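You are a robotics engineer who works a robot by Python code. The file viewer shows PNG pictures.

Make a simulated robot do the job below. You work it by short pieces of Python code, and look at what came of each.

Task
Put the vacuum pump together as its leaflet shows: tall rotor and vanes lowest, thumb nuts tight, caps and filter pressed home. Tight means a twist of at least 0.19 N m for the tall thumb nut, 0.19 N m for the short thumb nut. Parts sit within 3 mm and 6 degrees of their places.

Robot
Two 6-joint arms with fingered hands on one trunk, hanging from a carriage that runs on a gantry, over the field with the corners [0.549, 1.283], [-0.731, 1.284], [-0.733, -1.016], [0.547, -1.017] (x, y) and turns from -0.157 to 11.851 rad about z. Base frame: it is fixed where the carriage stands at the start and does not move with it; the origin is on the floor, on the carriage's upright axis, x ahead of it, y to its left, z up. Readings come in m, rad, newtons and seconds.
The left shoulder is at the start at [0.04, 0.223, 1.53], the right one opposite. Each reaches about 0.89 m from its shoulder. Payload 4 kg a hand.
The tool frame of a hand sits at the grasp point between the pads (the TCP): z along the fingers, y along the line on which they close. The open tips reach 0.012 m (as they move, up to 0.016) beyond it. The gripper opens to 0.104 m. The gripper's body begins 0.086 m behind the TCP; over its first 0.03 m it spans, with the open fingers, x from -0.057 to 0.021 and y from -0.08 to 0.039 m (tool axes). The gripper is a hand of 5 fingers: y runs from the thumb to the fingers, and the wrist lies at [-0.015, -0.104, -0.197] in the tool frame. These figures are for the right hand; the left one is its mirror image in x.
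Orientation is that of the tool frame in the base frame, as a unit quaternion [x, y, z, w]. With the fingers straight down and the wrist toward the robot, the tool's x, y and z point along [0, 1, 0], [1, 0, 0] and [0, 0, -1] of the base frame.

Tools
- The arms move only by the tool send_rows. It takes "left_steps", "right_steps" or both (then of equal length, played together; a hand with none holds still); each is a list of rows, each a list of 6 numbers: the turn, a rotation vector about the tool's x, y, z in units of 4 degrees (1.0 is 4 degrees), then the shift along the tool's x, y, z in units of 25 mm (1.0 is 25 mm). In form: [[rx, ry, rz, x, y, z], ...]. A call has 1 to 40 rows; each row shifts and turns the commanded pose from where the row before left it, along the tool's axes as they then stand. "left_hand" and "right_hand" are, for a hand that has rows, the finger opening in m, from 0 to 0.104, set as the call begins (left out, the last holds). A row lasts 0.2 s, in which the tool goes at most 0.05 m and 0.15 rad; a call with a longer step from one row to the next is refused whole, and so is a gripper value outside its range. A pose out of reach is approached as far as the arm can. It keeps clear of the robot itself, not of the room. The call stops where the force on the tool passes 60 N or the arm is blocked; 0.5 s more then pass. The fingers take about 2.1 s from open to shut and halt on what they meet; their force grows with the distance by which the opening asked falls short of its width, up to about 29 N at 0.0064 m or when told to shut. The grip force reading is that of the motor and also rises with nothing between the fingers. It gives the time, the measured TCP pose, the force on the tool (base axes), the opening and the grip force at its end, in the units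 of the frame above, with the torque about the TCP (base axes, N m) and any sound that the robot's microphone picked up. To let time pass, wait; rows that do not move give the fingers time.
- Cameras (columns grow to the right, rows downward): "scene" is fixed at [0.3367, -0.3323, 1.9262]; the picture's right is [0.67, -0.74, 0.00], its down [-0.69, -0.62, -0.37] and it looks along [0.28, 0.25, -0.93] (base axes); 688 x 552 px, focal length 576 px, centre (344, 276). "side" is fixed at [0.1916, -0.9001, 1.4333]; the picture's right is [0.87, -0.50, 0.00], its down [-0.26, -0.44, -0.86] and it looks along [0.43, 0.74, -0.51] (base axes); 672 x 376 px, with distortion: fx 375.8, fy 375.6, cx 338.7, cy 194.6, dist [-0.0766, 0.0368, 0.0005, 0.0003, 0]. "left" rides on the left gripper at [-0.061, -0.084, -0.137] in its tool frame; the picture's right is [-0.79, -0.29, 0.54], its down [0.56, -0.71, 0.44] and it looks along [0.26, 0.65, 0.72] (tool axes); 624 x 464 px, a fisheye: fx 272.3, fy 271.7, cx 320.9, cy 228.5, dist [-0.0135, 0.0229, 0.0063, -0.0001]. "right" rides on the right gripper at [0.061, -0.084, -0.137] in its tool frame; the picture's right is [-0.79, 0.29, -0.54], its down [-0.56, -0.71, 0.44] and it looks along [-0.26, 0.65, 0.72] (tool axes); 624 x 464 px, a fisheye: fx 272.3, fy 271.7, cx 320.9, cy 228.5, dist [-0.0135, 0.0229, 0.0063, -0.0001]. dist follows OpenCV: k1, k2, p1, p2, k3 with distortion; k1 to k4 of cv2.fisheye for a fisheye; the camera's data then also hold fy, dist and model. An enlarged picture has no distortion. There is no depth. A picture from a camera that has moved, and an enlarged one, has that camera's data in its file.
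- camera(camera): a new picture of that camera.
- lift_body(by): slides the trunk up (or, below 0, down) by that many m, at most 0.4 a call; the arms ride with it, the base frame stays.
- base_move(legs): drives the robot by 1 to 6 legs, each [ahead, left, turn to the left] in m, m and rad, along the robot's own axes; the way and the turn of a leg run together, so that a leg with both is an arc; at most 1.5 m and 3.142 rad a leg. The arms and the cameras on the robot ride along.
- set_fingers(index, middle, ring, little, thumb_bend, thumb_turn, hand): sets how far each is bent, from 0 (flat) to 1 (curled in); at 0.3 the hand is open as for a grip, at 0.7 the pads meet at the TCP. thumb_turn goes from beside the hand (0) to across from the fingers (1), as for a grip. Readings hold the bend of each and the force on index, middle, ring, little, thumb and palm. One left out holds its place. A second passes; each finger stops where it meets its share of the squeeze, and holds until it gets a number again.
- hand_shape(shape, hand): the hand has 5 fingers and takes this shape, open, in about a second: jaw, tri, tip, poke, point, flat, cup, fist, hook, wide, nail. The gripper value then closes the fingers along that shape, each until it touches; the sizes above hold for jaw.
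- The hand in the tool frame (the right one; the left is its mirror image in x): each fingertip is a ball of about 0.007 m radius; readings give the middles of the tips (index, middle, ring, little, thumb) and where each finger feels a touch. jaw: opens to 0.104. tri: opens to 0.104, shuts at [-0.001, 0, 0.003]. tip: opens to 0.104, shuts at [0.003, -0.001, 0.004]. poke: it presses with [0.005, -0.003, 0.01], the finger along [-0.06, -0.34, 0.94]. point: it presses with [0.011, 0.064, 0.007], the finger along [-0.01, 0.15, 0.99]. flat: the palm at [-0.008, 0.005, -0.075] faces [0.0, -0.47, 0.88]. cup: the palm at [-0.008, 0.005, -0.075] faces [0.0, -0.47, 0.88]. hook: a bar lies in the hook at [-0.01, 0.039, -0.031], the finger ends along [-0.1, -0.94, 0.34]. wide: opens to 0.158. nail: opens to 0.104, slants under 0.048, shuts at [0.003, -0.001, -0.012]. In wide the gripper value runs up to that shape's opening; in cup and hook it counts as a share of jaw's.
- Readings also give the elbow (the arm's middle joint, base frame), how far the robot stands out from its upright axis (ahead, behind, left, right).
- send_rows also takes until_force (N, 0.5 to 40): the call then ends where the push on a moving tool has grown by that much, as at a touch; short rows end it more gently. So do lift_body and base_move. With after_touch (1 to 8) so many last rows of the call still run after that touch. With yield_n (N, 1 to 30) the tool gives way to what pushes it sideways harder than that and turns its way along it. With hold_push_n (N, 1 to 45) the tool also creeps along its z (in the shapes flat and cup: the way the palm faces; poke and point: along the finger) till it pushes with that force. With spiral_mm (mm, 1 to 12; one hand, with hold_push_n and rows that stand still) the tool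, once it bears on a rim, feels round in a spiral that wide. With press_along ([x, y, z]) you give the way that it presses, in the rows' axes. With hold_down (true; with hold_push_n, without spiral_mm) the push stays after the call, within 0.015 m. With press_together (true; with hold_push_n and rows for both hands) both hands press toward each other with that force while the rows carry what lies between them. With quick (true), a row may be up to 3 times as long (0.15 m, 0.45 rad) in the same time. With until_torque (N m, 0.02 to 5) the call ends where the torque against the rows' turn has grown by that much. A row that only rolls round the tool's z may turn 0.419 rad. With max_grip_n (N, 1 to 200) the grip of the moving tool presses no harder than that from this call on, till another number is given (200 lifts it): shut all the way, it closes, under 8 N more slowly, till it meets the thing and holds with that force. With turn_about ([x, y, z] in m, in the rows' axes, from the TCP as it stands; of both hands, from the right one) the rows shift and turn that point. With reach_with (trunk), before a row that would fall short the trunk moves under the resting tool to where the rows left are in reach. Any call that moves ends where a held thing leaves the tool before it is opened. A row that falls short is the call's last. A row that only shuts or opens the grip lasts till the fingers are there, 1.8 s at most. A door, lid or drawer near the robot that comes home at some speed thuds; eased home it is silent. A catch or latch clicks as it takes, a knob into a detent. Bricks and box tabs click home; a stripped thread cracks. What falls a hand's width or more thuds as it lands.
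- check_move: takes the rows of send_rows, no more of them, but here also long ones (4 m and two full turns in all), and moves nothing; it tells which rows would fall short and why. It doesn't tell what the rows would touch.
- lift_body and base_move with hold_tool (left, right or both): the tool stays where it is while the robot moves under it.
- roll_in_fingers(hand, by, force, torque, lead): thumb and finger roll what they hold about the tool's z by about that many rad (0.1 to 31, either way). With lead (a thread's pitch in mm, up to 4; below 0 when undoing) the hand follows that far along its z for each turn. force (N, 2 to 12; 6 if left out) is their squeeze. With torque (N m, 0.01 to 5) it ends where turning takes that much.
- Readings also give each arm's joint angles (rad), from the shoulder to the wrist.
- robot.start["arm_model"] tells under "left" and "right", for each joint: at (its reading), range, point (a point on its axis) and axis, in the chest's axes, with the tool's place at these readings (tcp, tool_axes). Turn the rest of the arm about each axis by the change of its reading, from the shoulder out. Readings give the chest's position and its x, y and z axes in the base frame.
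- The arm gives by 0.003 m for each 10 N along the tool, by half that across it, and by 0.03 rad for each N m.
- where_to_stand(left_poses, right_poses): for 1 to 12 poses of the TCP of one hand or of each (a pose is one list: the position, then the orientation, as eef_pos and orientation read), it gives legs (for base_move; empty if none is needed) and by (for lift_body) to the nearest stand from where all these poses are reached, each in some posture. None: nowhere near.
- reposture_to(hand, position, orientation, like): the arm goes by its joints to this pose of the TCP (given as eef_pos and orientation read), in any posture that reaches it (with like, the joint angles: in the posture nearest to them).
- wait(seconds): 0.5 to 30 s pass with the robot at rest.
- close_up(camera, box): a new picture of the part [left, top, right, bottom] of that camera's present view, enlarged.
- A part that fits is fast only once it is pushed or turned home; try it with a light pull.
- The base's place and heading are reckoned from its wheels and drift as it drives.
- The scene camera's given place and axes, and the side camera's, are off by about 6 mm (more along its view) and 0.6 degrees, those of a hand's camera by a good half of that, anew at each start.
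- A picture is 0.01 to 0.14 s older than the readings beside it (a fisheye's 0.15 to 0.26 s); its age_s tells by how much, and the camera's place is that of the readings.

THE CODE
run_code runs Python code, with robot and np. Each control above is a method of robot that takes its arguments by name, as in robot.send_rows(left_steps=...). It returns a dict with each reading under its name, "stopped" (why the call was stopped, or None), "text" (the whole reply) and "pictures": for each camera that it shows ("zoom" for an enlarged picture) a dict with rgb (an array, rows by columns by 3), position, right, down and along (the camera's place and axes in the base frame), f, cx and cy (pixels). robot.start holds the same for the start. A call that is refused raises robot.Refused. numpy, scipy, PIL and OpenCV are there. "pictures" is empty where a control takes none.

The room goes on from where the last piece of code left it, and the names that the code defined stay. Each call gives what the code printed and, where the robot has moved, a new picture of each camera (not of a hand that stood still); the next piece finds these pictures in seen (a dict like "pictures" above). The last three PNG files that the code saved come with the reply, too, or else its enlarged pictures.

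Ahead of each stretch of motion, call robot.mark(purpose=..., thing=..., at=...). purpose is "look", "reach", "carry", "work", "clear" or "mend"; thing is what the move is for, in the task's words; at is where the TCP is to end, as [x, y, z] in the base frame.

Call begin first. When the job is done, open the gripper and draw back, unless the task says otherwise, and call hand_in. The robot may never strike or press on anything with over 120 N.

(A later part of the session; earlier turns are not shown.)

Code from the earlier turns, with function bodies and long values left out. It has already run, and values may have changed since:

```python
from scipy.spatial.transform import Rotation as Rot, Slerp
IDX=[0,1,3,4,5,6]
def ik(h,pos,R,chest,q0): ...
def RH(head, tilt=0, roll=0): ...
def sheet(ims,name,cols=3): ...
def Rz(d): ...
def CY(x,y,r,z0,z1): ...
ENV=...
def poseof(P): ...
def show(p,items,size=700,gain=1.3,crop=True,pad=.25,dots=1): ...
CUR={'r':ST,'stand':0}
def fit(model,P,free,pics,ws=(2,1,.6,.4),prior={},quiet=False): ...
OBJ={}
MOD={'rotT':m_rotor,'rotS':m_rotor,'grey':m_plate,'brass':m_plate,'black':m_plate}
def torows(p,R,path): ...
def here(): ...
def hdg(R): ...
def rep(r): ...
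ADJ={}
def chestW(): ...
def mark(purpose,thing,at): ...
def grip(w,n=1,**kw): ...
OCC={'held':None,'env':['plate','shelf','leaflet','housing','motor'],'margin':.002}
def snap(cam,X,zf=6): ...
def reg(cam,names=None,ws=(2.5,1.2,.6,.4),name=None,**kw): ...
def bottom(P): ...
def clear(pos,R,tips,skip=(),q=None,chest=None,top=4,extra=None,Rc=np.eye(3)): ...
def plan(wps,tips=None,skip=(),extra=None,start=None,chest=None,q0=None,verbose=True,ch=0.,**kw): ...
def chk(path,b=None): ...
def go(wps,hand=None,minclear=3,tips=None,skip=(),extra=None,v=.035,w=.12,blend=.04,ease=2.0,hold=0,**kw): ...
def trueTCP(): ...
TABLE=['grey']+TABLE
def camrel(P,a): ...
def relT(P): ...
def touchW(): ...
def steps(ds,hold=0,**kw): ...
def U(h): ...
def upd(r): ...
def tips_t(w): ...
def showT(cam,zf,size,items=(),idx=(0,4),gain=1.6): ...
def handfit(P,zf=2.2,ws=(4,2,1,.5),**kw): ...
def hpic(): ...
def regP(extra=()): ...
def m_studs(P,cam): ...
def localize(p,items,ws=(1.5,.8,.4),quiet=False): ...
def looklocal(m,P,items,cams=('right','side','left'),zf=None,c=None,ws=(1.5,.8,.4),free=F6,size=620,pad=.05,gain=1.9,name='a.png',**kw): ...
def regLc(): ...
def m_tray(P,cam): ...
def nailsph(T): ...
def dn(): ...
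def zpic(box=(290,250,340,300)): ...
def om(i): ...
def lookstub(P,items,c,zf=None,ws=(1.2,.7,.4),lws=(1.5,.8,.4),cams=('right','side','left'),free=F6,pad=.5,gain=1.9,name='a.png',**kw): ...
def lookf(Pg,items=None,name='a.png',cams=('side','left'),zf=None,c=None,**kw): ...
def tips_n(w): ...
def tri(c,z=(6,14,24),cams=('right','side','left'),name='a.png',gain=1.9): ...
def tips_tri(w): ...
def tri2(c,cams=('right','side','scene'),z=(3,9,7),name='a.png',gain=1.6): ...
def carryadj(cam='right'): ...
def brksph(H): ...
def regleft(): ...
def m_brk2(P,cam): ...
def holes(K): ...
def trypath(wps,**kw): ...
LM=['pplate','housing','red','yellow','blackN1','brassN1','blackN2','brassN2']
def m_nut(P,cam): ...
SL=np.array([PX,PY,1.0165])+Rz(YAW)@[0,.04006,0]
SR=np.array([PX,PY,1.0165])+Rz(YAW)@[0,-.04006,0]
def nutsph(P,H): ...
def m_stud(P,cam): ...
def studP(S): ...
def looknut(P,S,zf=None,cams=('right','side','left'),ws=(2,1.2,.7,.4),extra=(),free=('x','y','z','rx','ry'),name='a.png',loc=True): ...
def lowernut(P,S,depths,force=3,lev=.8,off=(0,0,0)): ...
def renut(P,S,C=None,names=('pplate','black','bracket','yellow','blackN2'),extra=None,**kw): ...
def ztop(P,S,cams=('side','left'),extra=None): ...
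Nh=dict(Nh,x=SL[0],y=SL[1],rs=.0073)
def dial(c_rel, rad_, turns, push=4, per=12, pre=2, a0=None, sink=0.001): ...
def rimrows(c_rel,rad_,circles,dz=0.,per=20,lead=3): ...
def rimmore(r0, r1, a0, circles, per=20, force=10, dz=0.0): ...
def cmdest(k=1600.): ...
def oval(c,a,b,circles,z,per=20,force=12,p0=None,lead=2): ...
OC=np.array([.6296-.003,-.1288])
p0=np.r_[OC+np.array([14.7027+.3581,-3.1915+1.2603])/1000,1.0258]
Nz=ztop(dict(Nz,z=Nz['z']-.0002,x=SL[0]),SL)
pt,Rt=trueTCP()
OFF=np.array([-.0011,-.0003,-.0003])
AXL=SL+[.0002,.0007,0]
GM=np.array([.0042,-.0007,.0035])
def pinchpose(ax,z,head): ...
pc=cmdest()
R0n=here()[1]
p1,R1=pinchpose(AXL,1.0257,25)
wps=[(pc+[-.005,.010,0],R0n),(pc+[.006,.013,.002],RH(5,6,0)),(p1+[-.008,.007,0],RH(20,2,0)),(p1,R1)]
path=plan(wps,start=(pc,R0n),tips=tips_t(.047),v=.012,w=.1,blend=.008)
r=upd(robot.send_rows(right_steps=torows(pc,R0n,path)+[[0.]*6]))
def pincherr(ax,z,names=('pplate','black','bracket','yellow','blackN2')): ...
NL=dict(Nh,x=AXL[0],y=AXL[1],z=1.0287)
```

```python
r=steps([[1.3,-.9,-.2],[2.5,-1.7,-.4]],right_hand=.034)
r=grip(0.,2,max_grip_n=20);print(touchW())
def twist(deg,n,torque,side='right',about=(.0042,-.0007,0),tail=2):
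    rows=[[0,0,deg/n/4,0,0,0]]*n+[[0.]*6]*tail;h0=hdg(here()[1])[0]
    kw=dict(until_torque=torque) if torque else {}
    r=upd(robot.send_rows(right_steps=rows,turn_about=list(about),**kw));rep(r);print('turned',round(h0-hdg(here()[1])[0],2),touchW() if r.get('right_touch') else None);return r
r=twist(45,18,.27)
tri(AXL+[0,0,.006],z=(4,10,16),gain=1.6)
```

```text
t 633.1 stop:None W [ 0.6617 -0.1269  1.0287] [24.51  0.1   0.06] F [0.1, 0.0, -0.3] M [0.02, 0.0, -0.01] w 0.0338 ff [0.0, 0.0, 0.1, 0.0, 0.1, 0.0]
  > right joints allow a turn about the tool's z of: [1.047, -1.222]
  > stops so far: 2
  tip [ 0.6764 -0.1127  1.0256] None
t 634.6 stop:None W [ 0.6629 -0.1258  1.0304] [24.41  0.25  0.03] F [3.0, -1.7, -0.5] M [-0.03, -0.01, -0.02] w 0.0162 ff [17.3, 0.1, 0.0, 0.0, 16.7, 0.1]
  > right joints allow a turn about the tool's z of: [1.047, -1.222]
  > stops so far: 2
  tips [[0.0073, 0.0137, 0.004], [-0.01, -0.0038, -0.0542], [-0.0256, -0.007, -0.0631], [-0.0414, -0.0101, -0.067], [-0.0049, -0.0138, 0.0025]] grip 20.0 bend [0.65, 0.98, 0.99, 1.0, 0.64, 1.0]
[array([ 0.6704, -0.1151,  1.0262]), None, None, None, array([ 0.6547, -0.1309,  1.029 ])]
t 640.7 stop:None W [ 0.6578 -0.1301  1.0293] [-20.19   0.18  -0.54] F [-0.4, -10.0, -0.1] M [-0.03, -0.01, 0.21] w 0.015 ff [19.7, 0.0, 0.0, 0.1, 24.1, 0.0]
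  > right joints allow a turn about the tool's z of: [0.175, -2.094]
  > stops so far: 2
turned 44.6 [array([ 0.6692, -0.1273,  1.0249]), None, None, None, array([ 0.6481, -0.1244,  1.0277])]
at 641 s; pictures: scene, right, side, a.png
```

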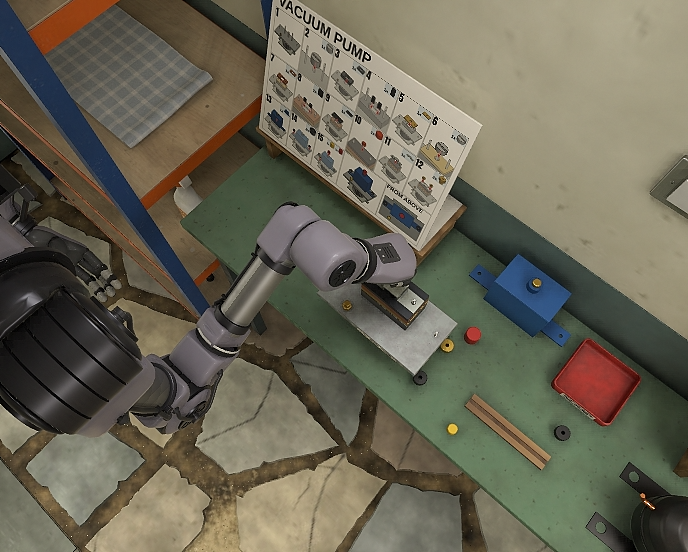

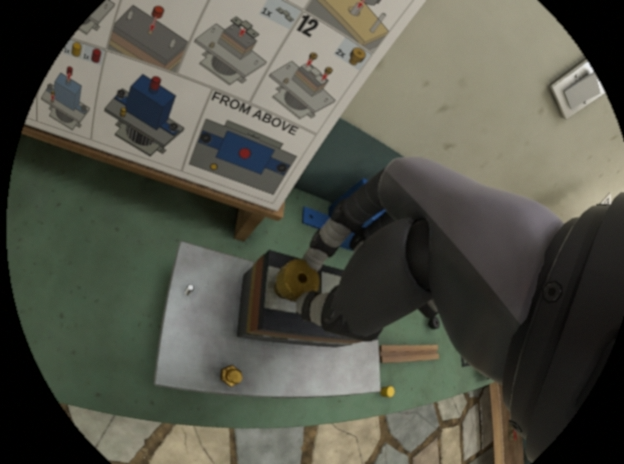

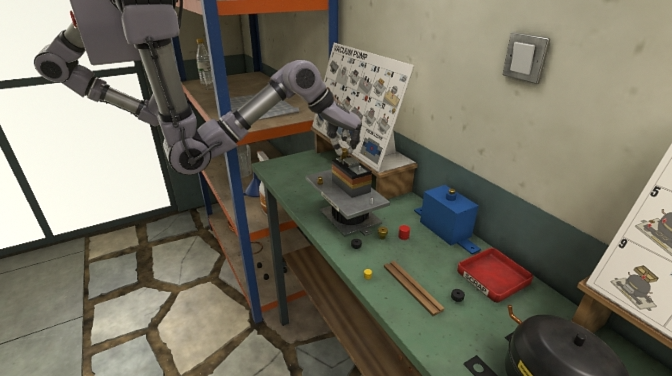

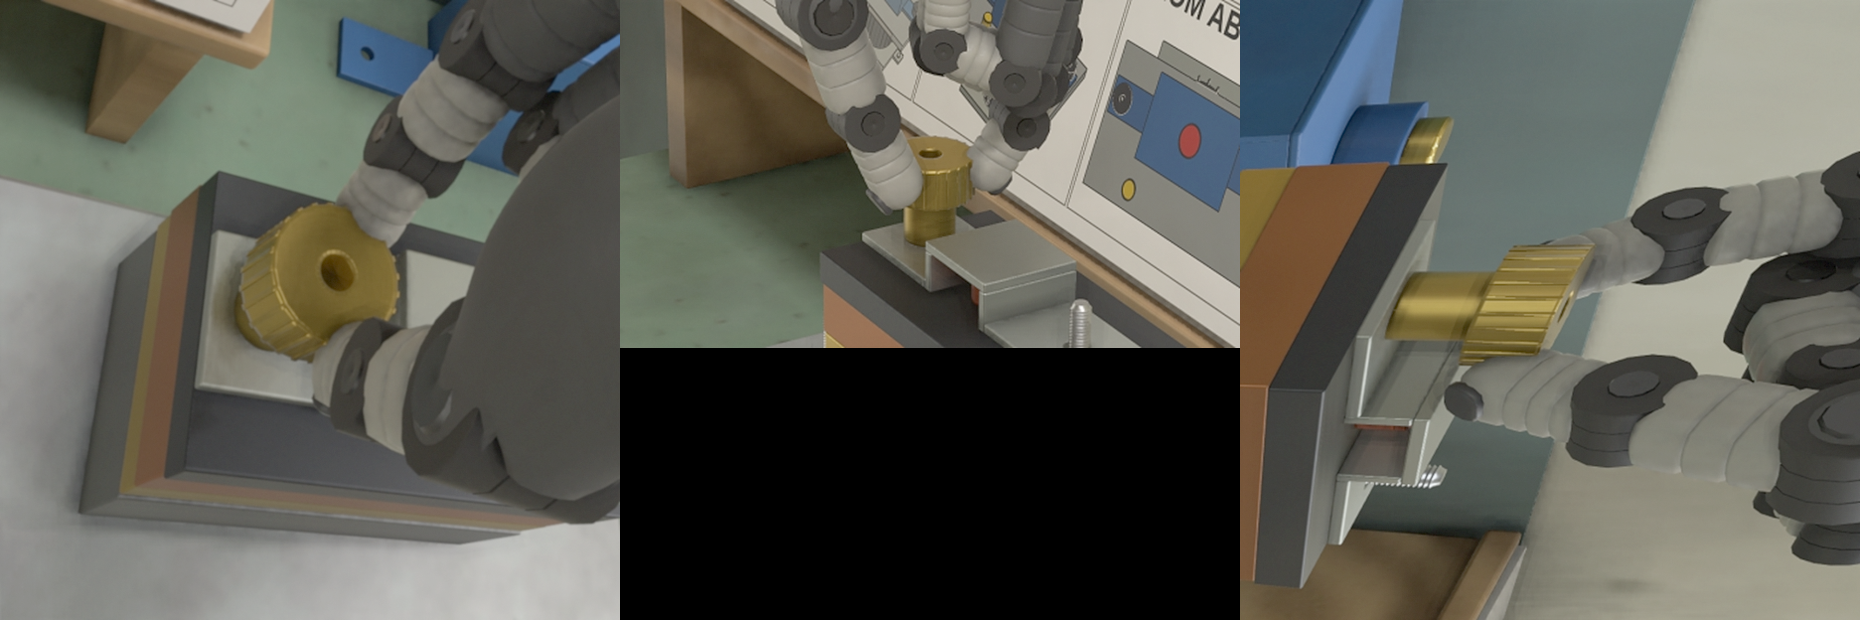

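```python
def axtorque(ax,r=None,off=None):
    r=r or CUR['r'];F=np.array(r.get('right_mean force') or r['right_wrist_force']);M=np.array(r['right_moment']);d=here()[0]+(OFF if off is None else off)-ax
    return round(float(M[2]+d[0]*F[1]-d[1]*F[0]),3)
for k in range(2):
    r=upd(robot.wait(seconds=.5));print(r['right_mean force'],r['right_moment'],axtorque(AXL,r),r['right_finger forces'],r['right_width'],r['right_fingertips'][0],r['right_fingertips'][4])
```

```text
[-0.86, -10.29, -0.16] [-0.02, -0.04, 0.25] 0.269 [19.7, 0.0, 0.0, 0.0, 25.1, 0.0] 0.0151 [0.0073, 0.0137, 0.004] [-0.0011, -0.0138, 0.0024]
[-1.19, -10.92, -0.07] [-0.03, -0.01, 0.21] 0.228 [19.7, 0.0, 0.0, 0.0, 25.2, 0.0] 0.0151 [0.0073, 0.0137, 0.004] [-0.0011, -0.0138, 0.0024]
at 642 s; pictures: scene, side
```

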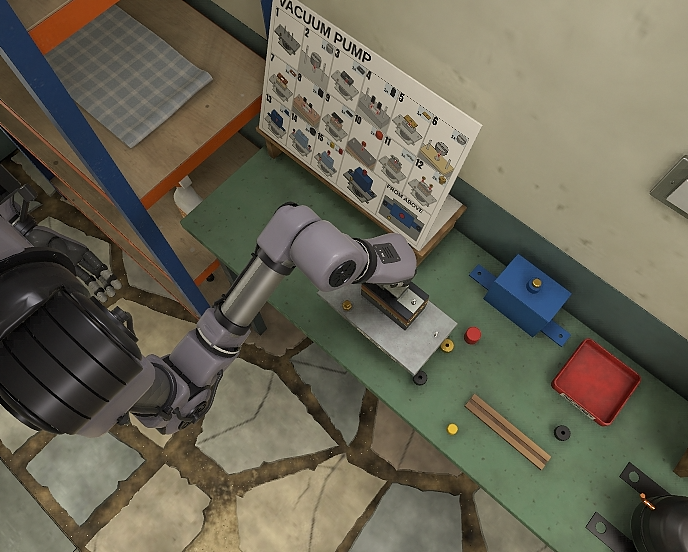

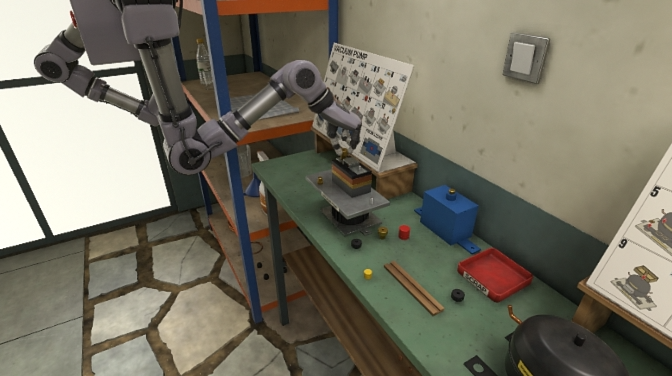

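```python
mark('clear','tall thumb nut',here()[0]+[0,0,.04])
r=grip(.042,1,max_grip_n=200)
OBJ['nutL']=NL;MOD['nutL']=m_nut
N1=dict(OBJ['brassN1'],hh=.0116,h=.0258,rs=.0073,rh=.0033,rx=0,ry=0);c,Rc=chestW();q0=np.array(CUR['r']['right_joint angles'])
T=tips_t(.038)
for head in (-20,-10,0,10):
  for roll in (14,18,22,26):
    R=RH(head,0,roll);p=np.array([N1['x'],N1['y'],N1['z']-.004])-R@GM
    q,e=ik('right',Rc.T@(p-c)+c,Rc.T@R,c,q0);p2=SR+[0,0,.032-.004]-R@GM;q2,e2=ik('right',Rc.T@(p2-c)+c,Rc.T@R,c,q0)
    print(head,roll,round(e,4),np.round(q[IDX],2),clear(p,R,T,('brassN1',),q,c,4,None,Rc),'|',round(e2,4),np.round(q2[IDX],2))
```

```text
t 643.9 stop:None W [ 0.6577 -0.1295  1.0307] [-20.19   0.11  -0.64] F [-0.3, 0.8, 0.4] M [0.03, 0.01, 0.01] w 0.0431 ff [0.0, 0.0, 0.1, 0.0, 0.0, 0.0]
  > right joints allow a turn about the tool's z of: [0.175, -2.094]
  > stops so far: 2
  tips [[0.0082, 0.0269, 0.0035], [-0.0098, -0.0039, -0.0482], [-0.0264, -0.0065, -0.0552], [-0.0415, -0.0097, -0.0624], [-0.0007, -0.0295, 0.0031]] grip 0.0 bend [0.54, 0.93, 0.95, 0.96, 0.52, 1.0]
-20 14 0.0 [-0.12  0.51  1.54  0.49 -0.74  0.43] [(-0.3, 'plate', 't'), (3.7, 'red', 'i'), (14.6, 'table', 't'), (15.8, 'stack', 'cam')] | 0.0 [-0.24  0.68  2.23  0.39 -1.24  0.86]
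-20 18 0.0 [-0.13  0.54  1.53  0.61 -0.7   0.4 ] [(3.5, 'red', 'i'), (3.9, 'plate', 't'), (14.3, 'table', 't'), (20.2, 'tabs', 't')] | 0.0 [-0.29  0.77  2.22  0.45 -1.11  0.95]
-20 22 0.0 [-0.14  0.57  1.51  0.73 -0.66  0.36] [(3.4, 'red', 'i'), (8.1, 'plate', 't'), (14.0, 'table', 't'), (20.0, 'tabs', 't')] | 0.0 [-0.35  0.86  2.21  0.5  -0.98  1.03]
-20 26 0.0 [-0.14  0.6   1.49  0.87 -0.62  0.3 ] [(3.2, 'red', 'i'), (12.4, 'plate', 't'), (13.7, 'table', 't'), (19.8, 'tabs', 't')] | 0.0 [-0.41  0.93  2.19  0.54 -0.84  1.1 ]
-10 14 0.0 [-0.1   0.56  1.51  0.72 -0.76  0.16] [(6.2, 'plate', 't'), (6.2, 'red', 'i'), (14.6, 'table', 't'), (22.8, 'sR', 't')] | 0.0 [-0.26  0.81  2.21  0.57 -1.11  0.75]
-10 18 0.0 [-0.09  0.59  1.49  0.85 -0.73  0.11] [(5.8, 'red', 'i'), (10.6, 'plate', 't'), (14.3, 'table', 't'), (24.3, 'tabs', 't')] | 0.0 [-0.31  0.89  2.19  0.64 -0.99  0.81]
-10 22 0.0 [-0.08  0.62  1.46  0.99 -0.72  0.05] [(5.3, 'red', 'i'), (14.0, 'table', 't'), (15.0, 'plate', 't'), (24.1, 'tabs', 't')] | 0.0 [-0.36  0.97  2.17  0.7  -0.86  0.86]
-10 26 0.0 [-0.07  0.64  1.41  1.13 -0.71 -0.02] [(4.8, 'red', 'i'), (13.7, 'table', 't'), (19.4, 'plate', 't'), (23.9, 'tabs', 't')] | 0.0 [-0.4   1.04  2.15  0.77 -0.74  0.89]
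0 14 0.0 [-0.05  0.6   1.46  0.93 -0.81 -0.12] [(7.1, 'plate', 'i'), (10.1, 'red', 'i'), (14.6, 'table', 't'), (27.9, 'sR', 't')] | 0.0 [-0.26  0.91  2.17  0.75 -1.02  0.58]
0 18 0.0 [-0.03  0.63  1.42  1.06 -0.81 -0.18] [(9.3, 'red', 'i'), (11.5, 'plate', 'i'), (14.3, 'table', 't'), (28.5, 'tabs', 't')] | 0.0 [-0.3   0.98  2.15  0.85 -0.92  0.6 ]
0 22 0.0 [-0.01  0.65  1.37  1.19 -0.82 -0.24] [(8.5, 'red', 'i'), (14.0, 'table', 't'), (15.9, 'plate', 'i'), (28.3, 'tabs', 't')] | 0.0 [-0.32  1.04  2.13  0.94 -0.82  0.61]
0 26 0.0 [ 0.01  0.66  1.31  1.31 -0.84 -0.31] [(7.7, 'red', 'i'), (13.7, 'table', 't'), (20.4, 'plate', 'i'), (28.2, 'tabs', 't')] | 0.0 [-0.35  1.09  2.1   1.05 -0.73  0.59]
10 14 0.0 [ 0.01  0.63  1.39  1.1  -0.9  -0.39] [(3.3, 'plate', 'i'), (14.6, 'table', 't'), (15.2, 'red', 'i'), (32.7, 'sR', 'palm')] | 0.0 [-0.23  0.96  2.13  0.96 -0.99  0.36]
10 18 0.0 [ 0.05  0.64  1.33  1.21 -0.92 -0.44] [(7.7, 'plate', 'i'), (13.5, 'red', 'm'), (14.3, 'table', 't'), (32.7, 'tabs', 't')] | 0.0 [-0.24  1.01  2.1   1.07 -0.92  0.35]
10 22 0.0 [ 0.08  0.65  1.26  1.31 -0.96 -0.49] [(11.2, 'red', 'r'), (12.1, 'plate', 'i'), (14.0, 'table', 't'), (32.5, 'tabs', 't')] | 0.0 [-0.25  1.05  2.06  1.18 -0.87  0.31]
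10 26 0.0 [ 0.13  0.66  1.17  1.4  -1.   -0.55] [(8.7, 'red', 'r'), (13.7, 'table', 't'), (16.6, 'plate', 'i'), (32.4, 'tabs', 't')] | 0.0 [-0.25  1.07  2.02  1.31 -0.83  0.27]
at 644 s; pictures: scene, right, side
```

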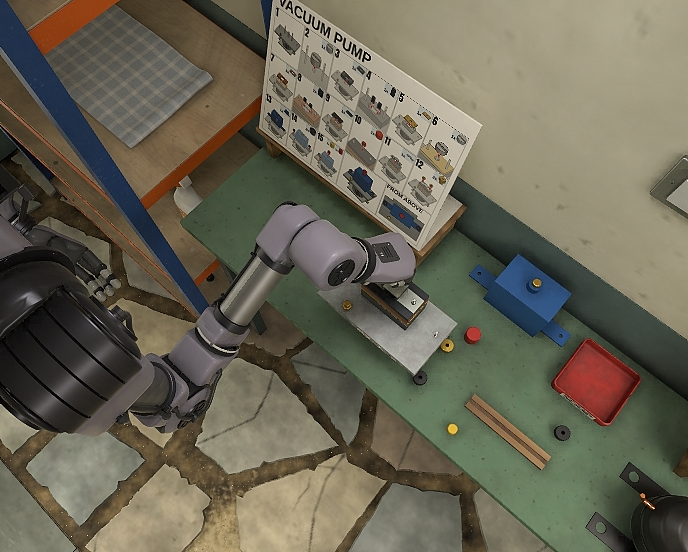

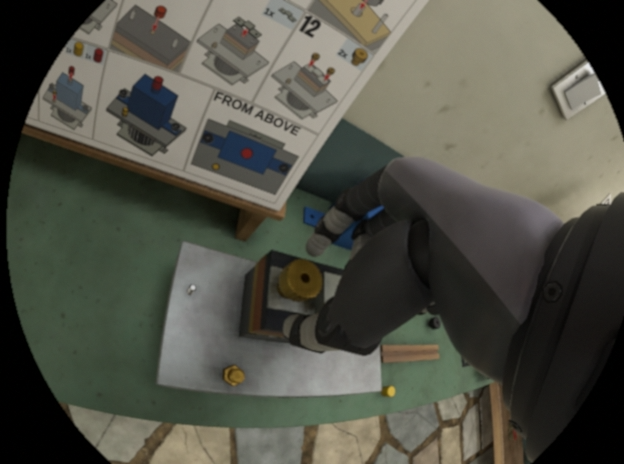

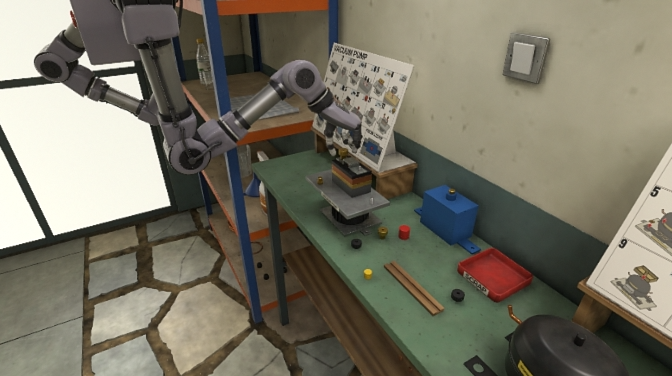

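```python
R=RH(3,0,19);pg=np.array([N1['x'],N1['y'],N1['z']-.004])-R@GM;ax=-R[:,2];p0,R0n=here()
wps=[(p0+[0,0,.03],R0n),(np.array([.672,-.20,1.065]),RH(-8,-3,-3)),(np.array([.685,-.30,1.01]),RH(-5,-3,-2)),(pg+ax*.075+[0,-.008,0],RH(0,0,12)),(pg+ax*.035,R),(pg+ax*.010,R)]
path=plan(wps,tips=tips_t(.04),v=.035);print(chk(path))
if plan.worst>4 and plan.err<.002:
    mark('reach','tall thumb nut',pg)
    go(wps,hand=.039,tips=tips_t(.04),v=.035,hold=2)
    OCC['held']=None;reg('right',['pplate','foot','housing','red','blackN1','brassN1','yellow'],prior=(.006,.004),name='b.png')
    pt,Rt=trueTCP();print((pt-pg)*1000,hdg(Rt))
    sheet([showT('right',4,620,[(m_nut,N1)]),showT('side',9,620,[(m_nut,N1)])],'a.png')
```

```text
13 rows ikerr 0.0000 margins [1.02 0.31 0.29 1.71 0.35 2.62] |j6|>0.85 qend [-0.02  0.66  1.41  1.15 -0.85 -0.25] 
   [(7.9, 'nutL', 'i', 0.0), (8.8, 'brassN1', 'i', 0.98), (13.3, 'red', 'i', 0.98), (14.3, 'plate', 'i', 0.98), (17.7, 'bracket', 'i', 0.0), (21.3, 'studL', 'i', 0.0)]
every row is in reach
13 rows ikerr 0.0000 margins [1.02 0.31 0.29 1.71 0.35 2.62] |j6|>0.85 qend [-0.02  0.66  1.41  1.15 -0.85 -0.25] 
   [(7.9, 'nutL', 'i', 0.0), (8.8, 'brassN1', 'i', 0.98), (13.3, 'red', 'i', 0.98), (14.3, 'plate', 'i', 0.98), (17.7, 'bracket', 'i', 0.0), (21.3, 'studL', 'i', 0.0)]
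t 647.0 stop:None W [ 0.684  -0.2861  0.8691] [ 2.65  0.46 19.7 ] F [1.0, -0.2, 0.3] M [0.02, -0.01, 0.0] w 0.0386 ff [0.0, 0.0, 0.0, 0.1, 0.0, 0.0]
  > right joints allow a turn about the tool's z of: [2.618, -0.873]
  > stops so far: 2
  miss mm [ 0.67  6.69 -1.85] deg [ 0.72 -0.42 -0.35]
['pplate', 'housing', 'blackN1', 'brassN1']
right reg [-2.07 -2.64 -1.37] [ 0.15 -0.34  0.1 ] [(129, 0.63), (333, 0.86), (105, 0.7), (88, 0.83)]
[-0.093   1.2948  6.5306] [ 2.7422  0.8001 19.8294]
at 647 s; pictures: scene, right, side, b.png, a.png
```

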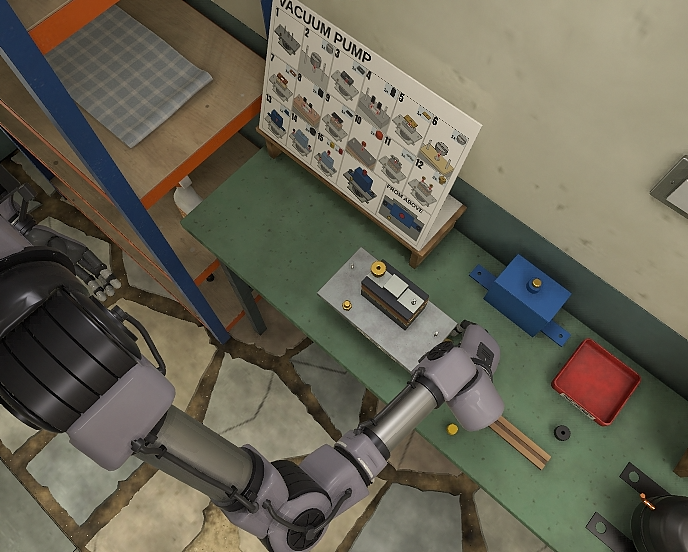

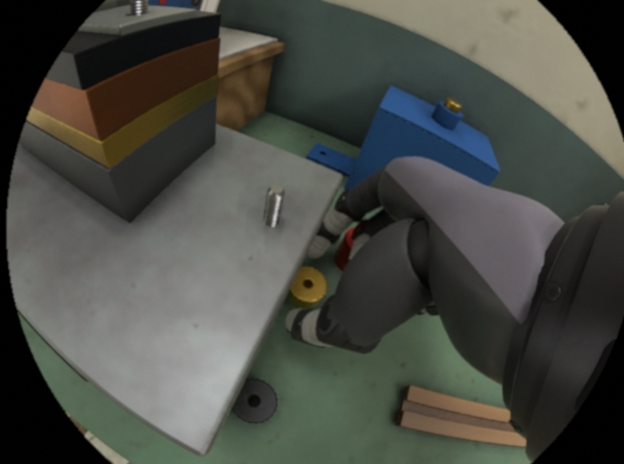

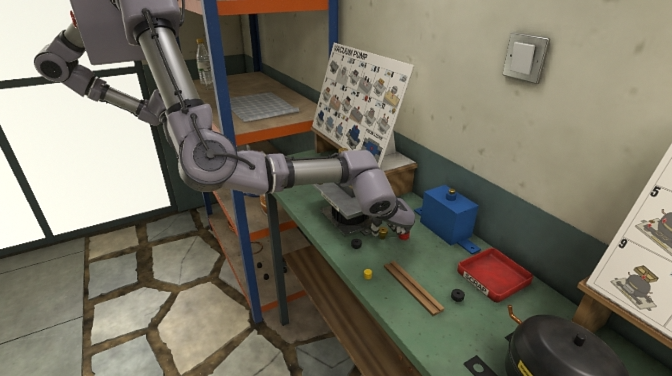

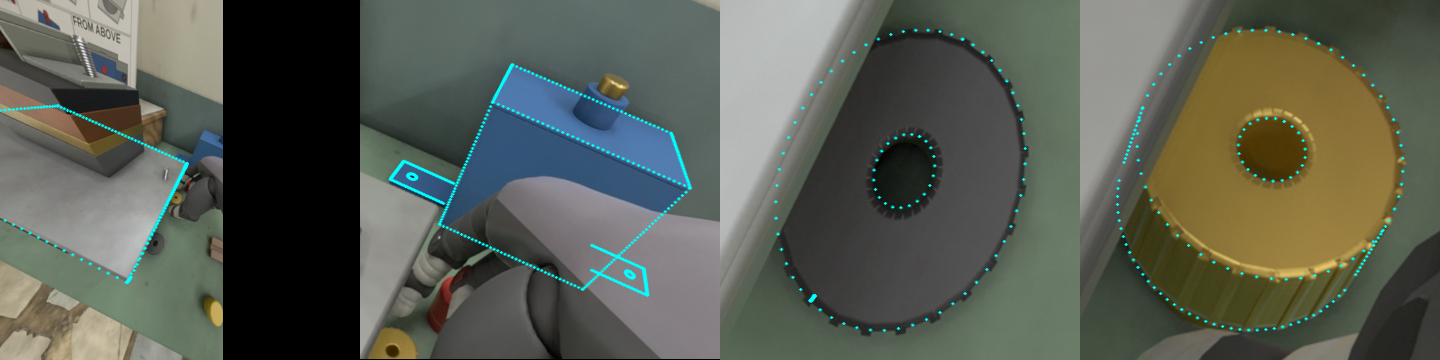

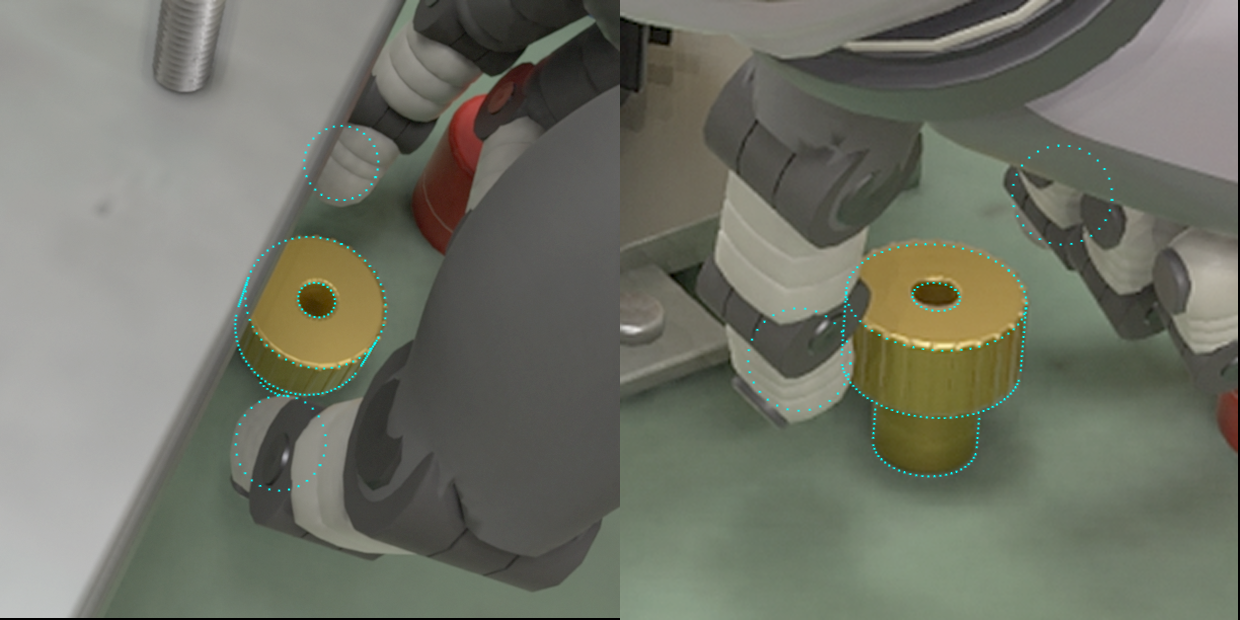

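```python
r=steps([[0,-.8,-2.5],[.1,-1.6,-5],[.1,-1.8,-6.3]],right_hand=.033)
r=grip(0.,2,max_grip_n=7.5)
reg('right',['pplate','housing','blackN1'],prior=(.004,.003))
ps=[snap(k,poseof(N1)[0]-[0,0,.01],z) for k,z in(('right',5),('side',10))]
Nh=fit(m_nut,N1,('x','y','z','rx','ry'),ps,(2,1.2,.7,.4));Hn=relT(Nh);Cn=camrel(Nh,ADJ['right']);print(Hn[0]*1000)
sheet([show(p,[(m_nut,Nh)],620,pad=.7,gain=1.6,dots=.5) for p in ps],'a.png');print(touchW())
```

```text
t 648.1 stop:None W [ 0.6836 -0.2881  0.8632] [ 2.67  0.3  19.7 ] F [-0.8, -0.2, 0.0] M [-0.01, -0.01, 0.02] w 0.0303 ff [0.0, 0.0, 0.0, 0.1, 0.0, 0.0]
  > right joints allow a turn about the tool's z of: [2.618, -0.873]
  > stops so far: 2
  tip [ 0.7068 -0.2773  0.8621] None
t 649.6 stop:None W [ 0.6837 -0.2879  0.8632] [ 2.67  0.3  19.7 ] F [-0.8, -0.7, -0.3] M [-0.02, 0.03, 0.02] w 0.0183 ff [6.8, 0.0, 0.0, 0.1, 6.9, 0.1]
  > right joints allow a turn about the tool's z of: [2.618, -0.873]
  > stops so far: 2
  tips [[0.0069, 0.0156, 0.0041], [-0.0096, -0.0043, -0.0525], [-0.0259, -0.0066, -0.0618], [-0.0422, -0.0109, -0.0663], [-0.0011, -0.017, 0.0039]] grip 7.0 bend [0.63, 0.97, 0.99, 1.0, 0.63, 1.0]
['pplate', 'housing', 'blackN1']
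right reg [-1.13 -1.86  0.84] [-0.02  0.25 -0.11] [(110, 0.37), (305, 0.95), (86, 0.66)]
{'x': 682.69, 'y': -284.98, 'z': 863.69, 'rx': 0.52, 'ry': 1.15} [('right', 73, 0.58), ('side', 111, 0.69)]
[5.2497 0.5614 0.6494]
[array([ 0.6942, -0.2805,  0.8615]), None, None, None, array([ 0.6727, -0.2866,  0.8613])]
at 650 s; pictures: scene, right, side, a.png
```

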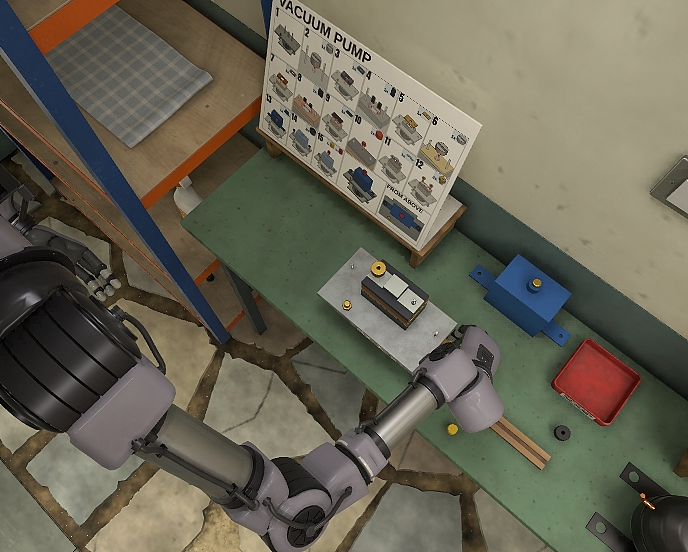

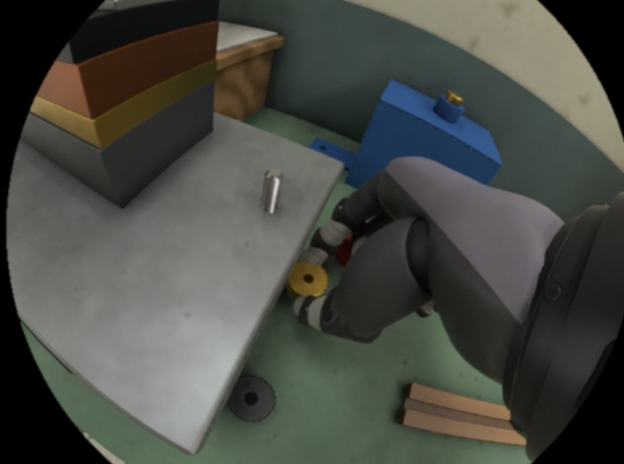

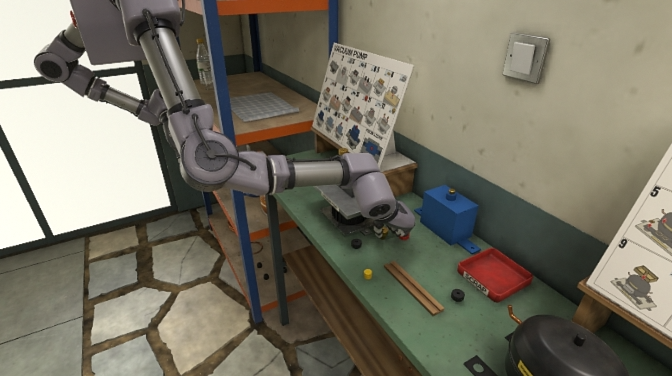

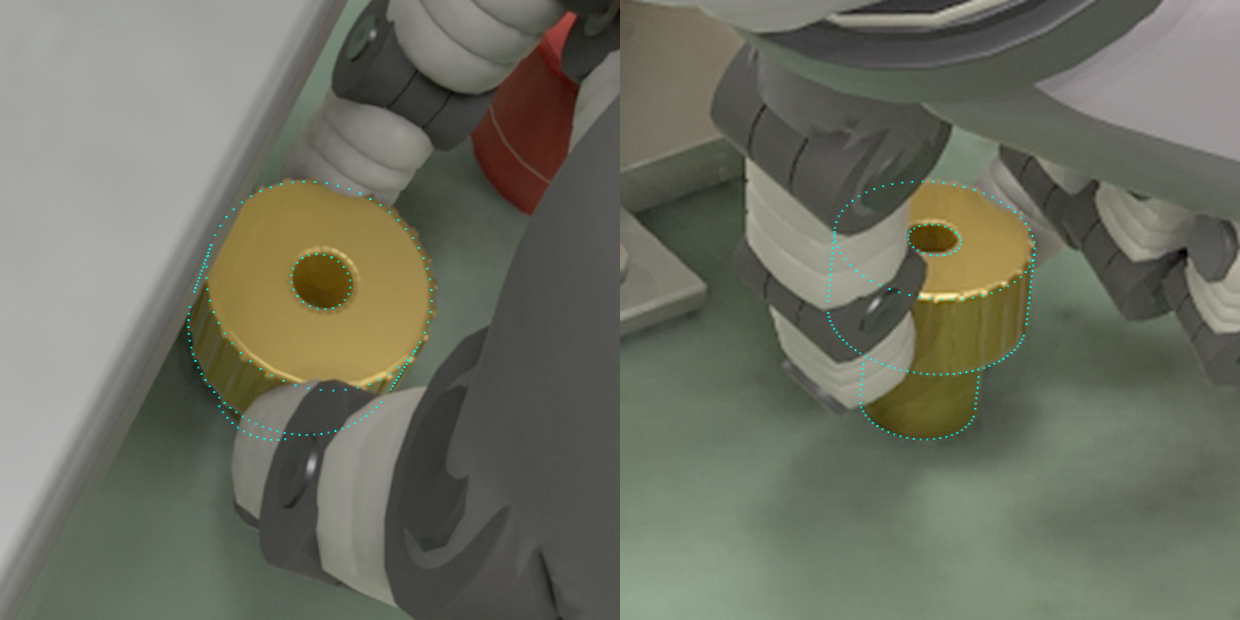

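```python
for L in (TABLE,LM):
    if 'brassN1' in L: L.remove('brassN1')
ENV.pop('brassN1',None)
exn=nutsph(Nh,Hn);p0,R0n=here();AXR=SR+[.0002,.0007,0]
def nutpose(foot,yaw,droll=0):
    Rt=Rz(yaw)@Rot.from_euler('x',droll,degrees=True).as_matrix()@R0n;return np.array(foot)-Rt@(Hn[0]-Hn[1][:,2]*Nh['h']),Rt
b=bottom(Nh)
for yaw in (0,8,16):
  for dr in (0,-8,-15):
    wps=[nutpose(b+[0,-.004,.012],0),nutpose(b+[0,-.022,.06],yaw/2,dr/2),nutpose([.688,-.308,.96],yaw,dr),nutpose([.68,-.27,1.025],yaw,dr),nutpose(AXR+[.003,-.02,.026],yaw/2,dr/3),nutpose(AXR+[0,0,.018],yaw/2),nutpose(AXR+[0,0,.006],yaw/2)]
    path,s,w=trypath(wps,extra=exn,v=.03);print(yaw,dr,s,w,chk(path)[:30])
```

```text
0 0 12 rows ikerr 0.0000 margins [0.78 1.06 0.37 1.6  1.15 2.37] |j6|>0.69 qend [-0.31  1.03  2.13  0.94 -0.85  0.55]  5.5 every row is in reach
0 -8 12 rows ikerr 0.0000 margins [0.8  1.06 0.37 1.7  1.11 2.37] |j6|>0.78 qend [-0.31  1.03  2.13  0.94 -0.85  0.55]  5.5 every row is in reach
0 -15 12 rows ikerr 0.0000 margins [0.83 1.06 0.36 1.7  0.96 2.38] |j6|>0.84 qend [-0.31  1.03  2.13  0.94 -0.85  0.55]  5.5 every row is in reach
8 0 12 rows ikerr 0.0000 margins [0.82 1.06 0.39 1.47 1.06 2.52] |j6|>0.73 qend [-0.28  1.04  2.11  1.04 -0.86  0.44]  5.5 every row is in reach
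8 -8 12 rows ikerr 0.0000 margins [0.83 1.06 0.39 1.69 1.07 2.5 ] |j6|>0.79 qend [-0.28  1.04  2.11  1.04 -0.86  0.44]  5.5 every row is in reach
8 -15 12 rows ikerr 0.0000 margins [0.85 1.06 0.38 1.7  1.   2.49] |j6|>0.84 qend [-0.28  1.04  2.11  1.04 -0.86  0.44]  5.5 every row is in reach
16 0 12 rows ikerr 0.0000 margins [0.86 1.06 0.42 1.38 0.93 2.63] |j6|>0.78 qend [-0.25  1.04  2.08  1.13 -0.88  0.32]  5.5 every row is in reach
16 -8 12 rows ikerr 0.0000 margins [0.87 1.06 0.41 1.58 0.99 2.63] |j6|>0.81 qend [-0.25  1.04  2.08  1.13 -0.88  0.32]  5.5 every row is in reach
16 -15 12 rows ikerr 0.0000 margins [0.88 1.06 0.4  1.7  1.01 2.61] |j6|>0.84 qend [-0.25  1.04  2.08  1.13 -0.88  0.32]  5.5 every row is in reach
at 650 s; pictures: scene, side
```

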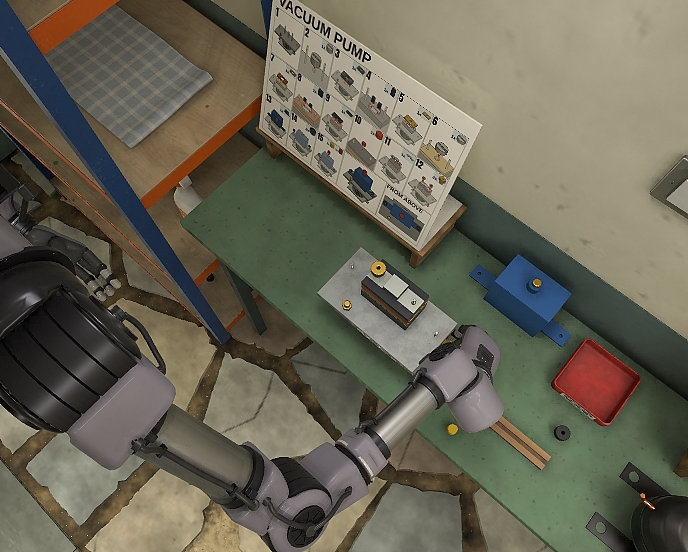

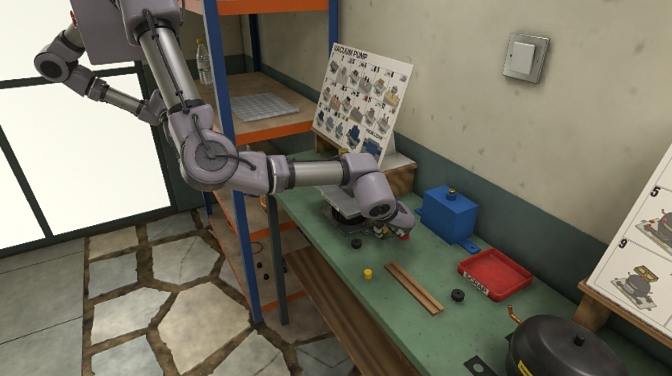

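```python
wps=[nutpose(b+[0,-.005,.012],0),nutpose(b+[0,-.026,.06],0),nutpose([.686,-.31,.96],0),nutpose([.68,-.27,1.028],0),nutpose(AXR+[.003,-.02,.026],0),nutpose(AXR+[0,0,.018],0),nutpose(AXR+[0,0,.007],0)]
mark('carry','tall thumb nut',wps[-1][0])
go(wps,extra=exn,v=.028,hold=2,minclear=4)
Nh=renut(Nh,SR,Cn,names=('pplate','black','bracket','nutL','housing','yellow','blackN2'))
```

```text
13 rows ikerr 0.0000 margins [0.78 1.06 0.37 1.59 1.15 2.38] |j6|>0.68 qend [-0.31  1.03  2.13  0.95 -0.85  0.55] 
   [(6.0, 'table', 'held', 0.0), (6.5, 'studR', 'held', 0.98), (12.6, 'plate', 'i', 0.0), (16.1, 'red', 'i', 0.0), (19.4, 'bracket', 'held', 0.98), (23.6, 'stack', 'held', 0.98)]
t 652.7 stop:None W [ 0.6612 -0.2097  1.0476] [ 2.67  0.3  19.7 ] F [0.4, -0.1, 0.4] M [0.0, -0.01, -0.01] w 0.0191 ff [7.0, 0.1, 0.0, 0.0, 7.0, 0.0]
  > right joints allow a turn about the tool's z of: [1.222, -1.745]
  > stops so far: 2
  miss mm [ 2.25 -1.89 -0.53] deg [-0.  0.  0.]
['pplate', 'black', 'bracket', 'nutL', 'yellow']
right reg [-0.91 -1.69  2.19] [ 0.16  0.02 -0.06] [(141, 0.73), (180, 0.85), (412, 0.71), (168, 0.67), (126, 0.96)]
left reg [-0.23 -3.55  0.6 ] [ 0.02  0.12 -0.03] [(272, 0.64), (225, 0.78), (151, 0.99), (0, 0)]
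right local shift mm [ 0.26 -0.41] 293 0.74
side local shift mm [-0.04  0.06] 545 0.8
left local shift mm [ 0.48 -0.25] 561 0.65
{'x': 659.42, 'y': -206.77, 'z': 1048.55, 'rx': -0.44, 'ry': -0.83} [('right', 80, 0.53), ('side', 147, 0.75), ('left', 164, 0.71)]
foot-stud mm [ 1.12 -3.9   6.26]
at 653 s; pictures: scene, right, side, a.png
```

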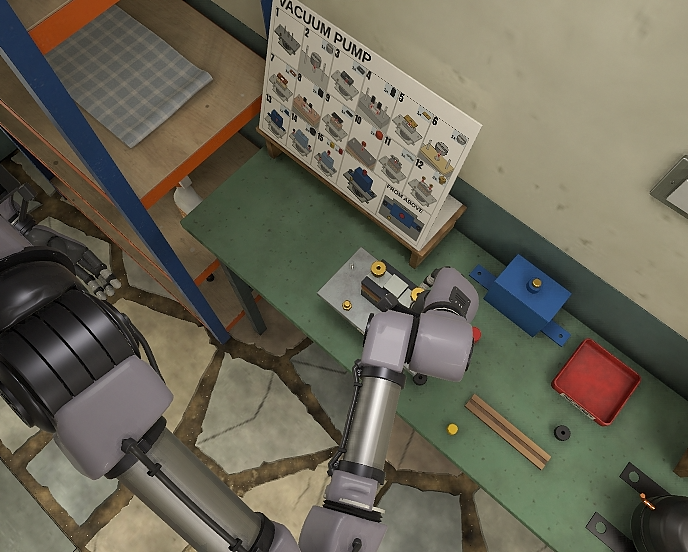

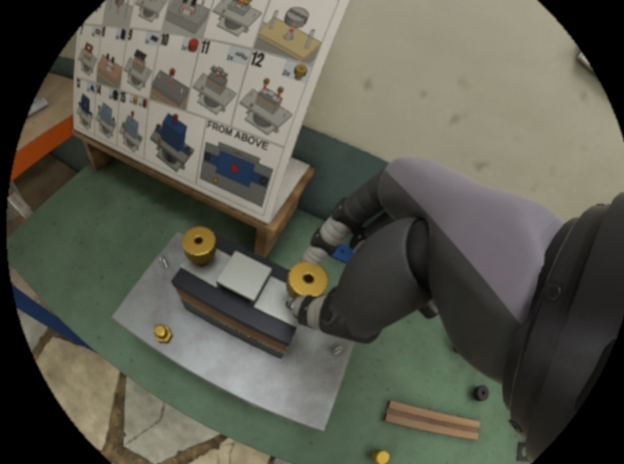

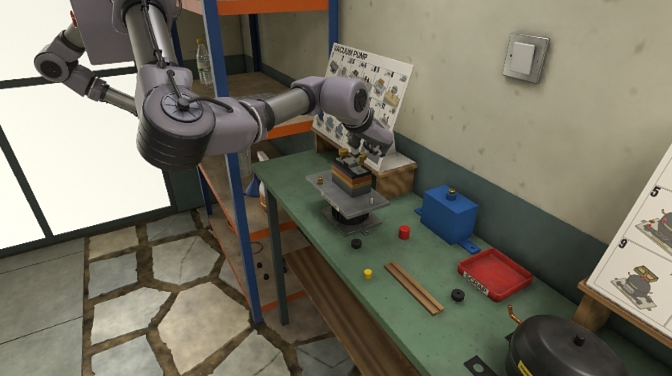

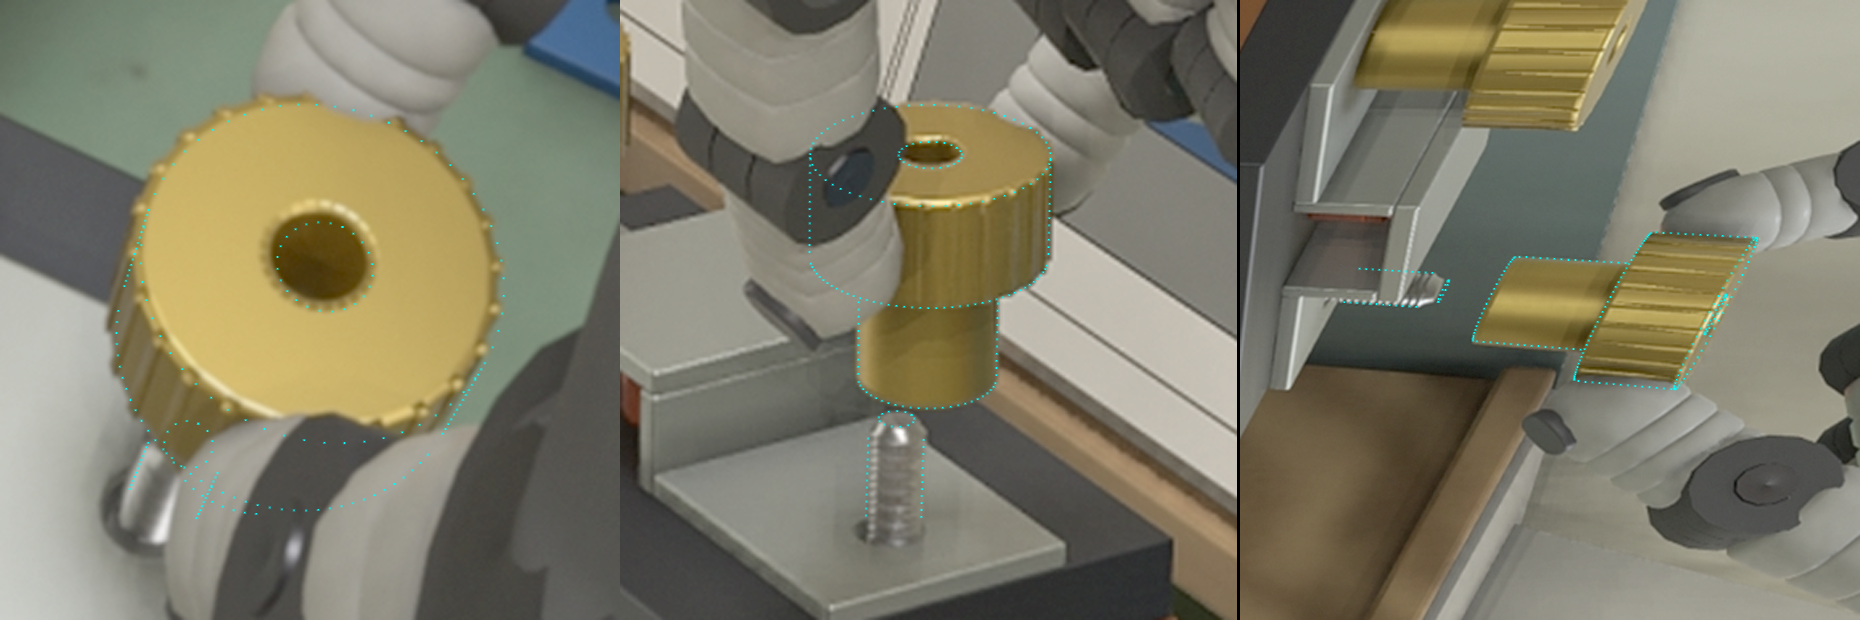

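```python
Cn=camrel(Nh,ADJ['right'])
r=steps([[-.6,2.4,-1.8],[-.9,4.1,-3.6],[-.9,4.1,-4.6]],hold=1)
NR=('pplate','black','bracket','nutL','housing','yellow','blackN2')
Nh=renut(Nh,SR,Cn,names=NR)
```

```text
t 653.6 stop:None W [ 0.658  -0.2071  1.043 ] [ 2.67  0.3  19.7 ] F [-0.6, -0.1, -1.3] M [-0.01, 0.0, 0.02] w 0.0192 ff [7.4, 0.1, 0.1, 0.0, 7.5, 0.0]
  > right joints allow a turn about the tool's z of: [1.222, -1.745]
  > stops so far: 2
  tip [ 0.673  -0.1987  1.042 ] [array([ 0.6686, -0.1997,  1.0412]), None, None, None, array([ 0.6454, -0.2059,  1.0405])]
['pplate', 'black', 'bracket', 'nutL', 'yellow']
right reg [-0.39 -3.33  3.12] [ 0.04 -0.06  0.07] [(140, 0.78), (169, 0.88), (380, 0.73), (167, 0.63), (126, 0.97)]
left reg [-0.02 -3.83  0.58] [-0.03  0.16 -0.04] [(276, 0.64), (224, 0.75), (152, 1.0), (0, 0)]
right local shift mm [ 0.21 -0.4 ] 272 0.74
side local shift mm [0.08 0.12] 499 0.77
left local shift mm [ 0.88 -0.38] 537 0.71
{'x': 657.48, 'y': -203.52, 'z': 1045.35, 'rx': 0.9, 'ry': -0.3} [('right', 83, 0.6), ('side', 139, 0.74), ('left', 165, 0.61)]
foot-stud mm [-1.05 -0.04  3.06]
at 654 s; pictures: scene, right, side, a.png
```

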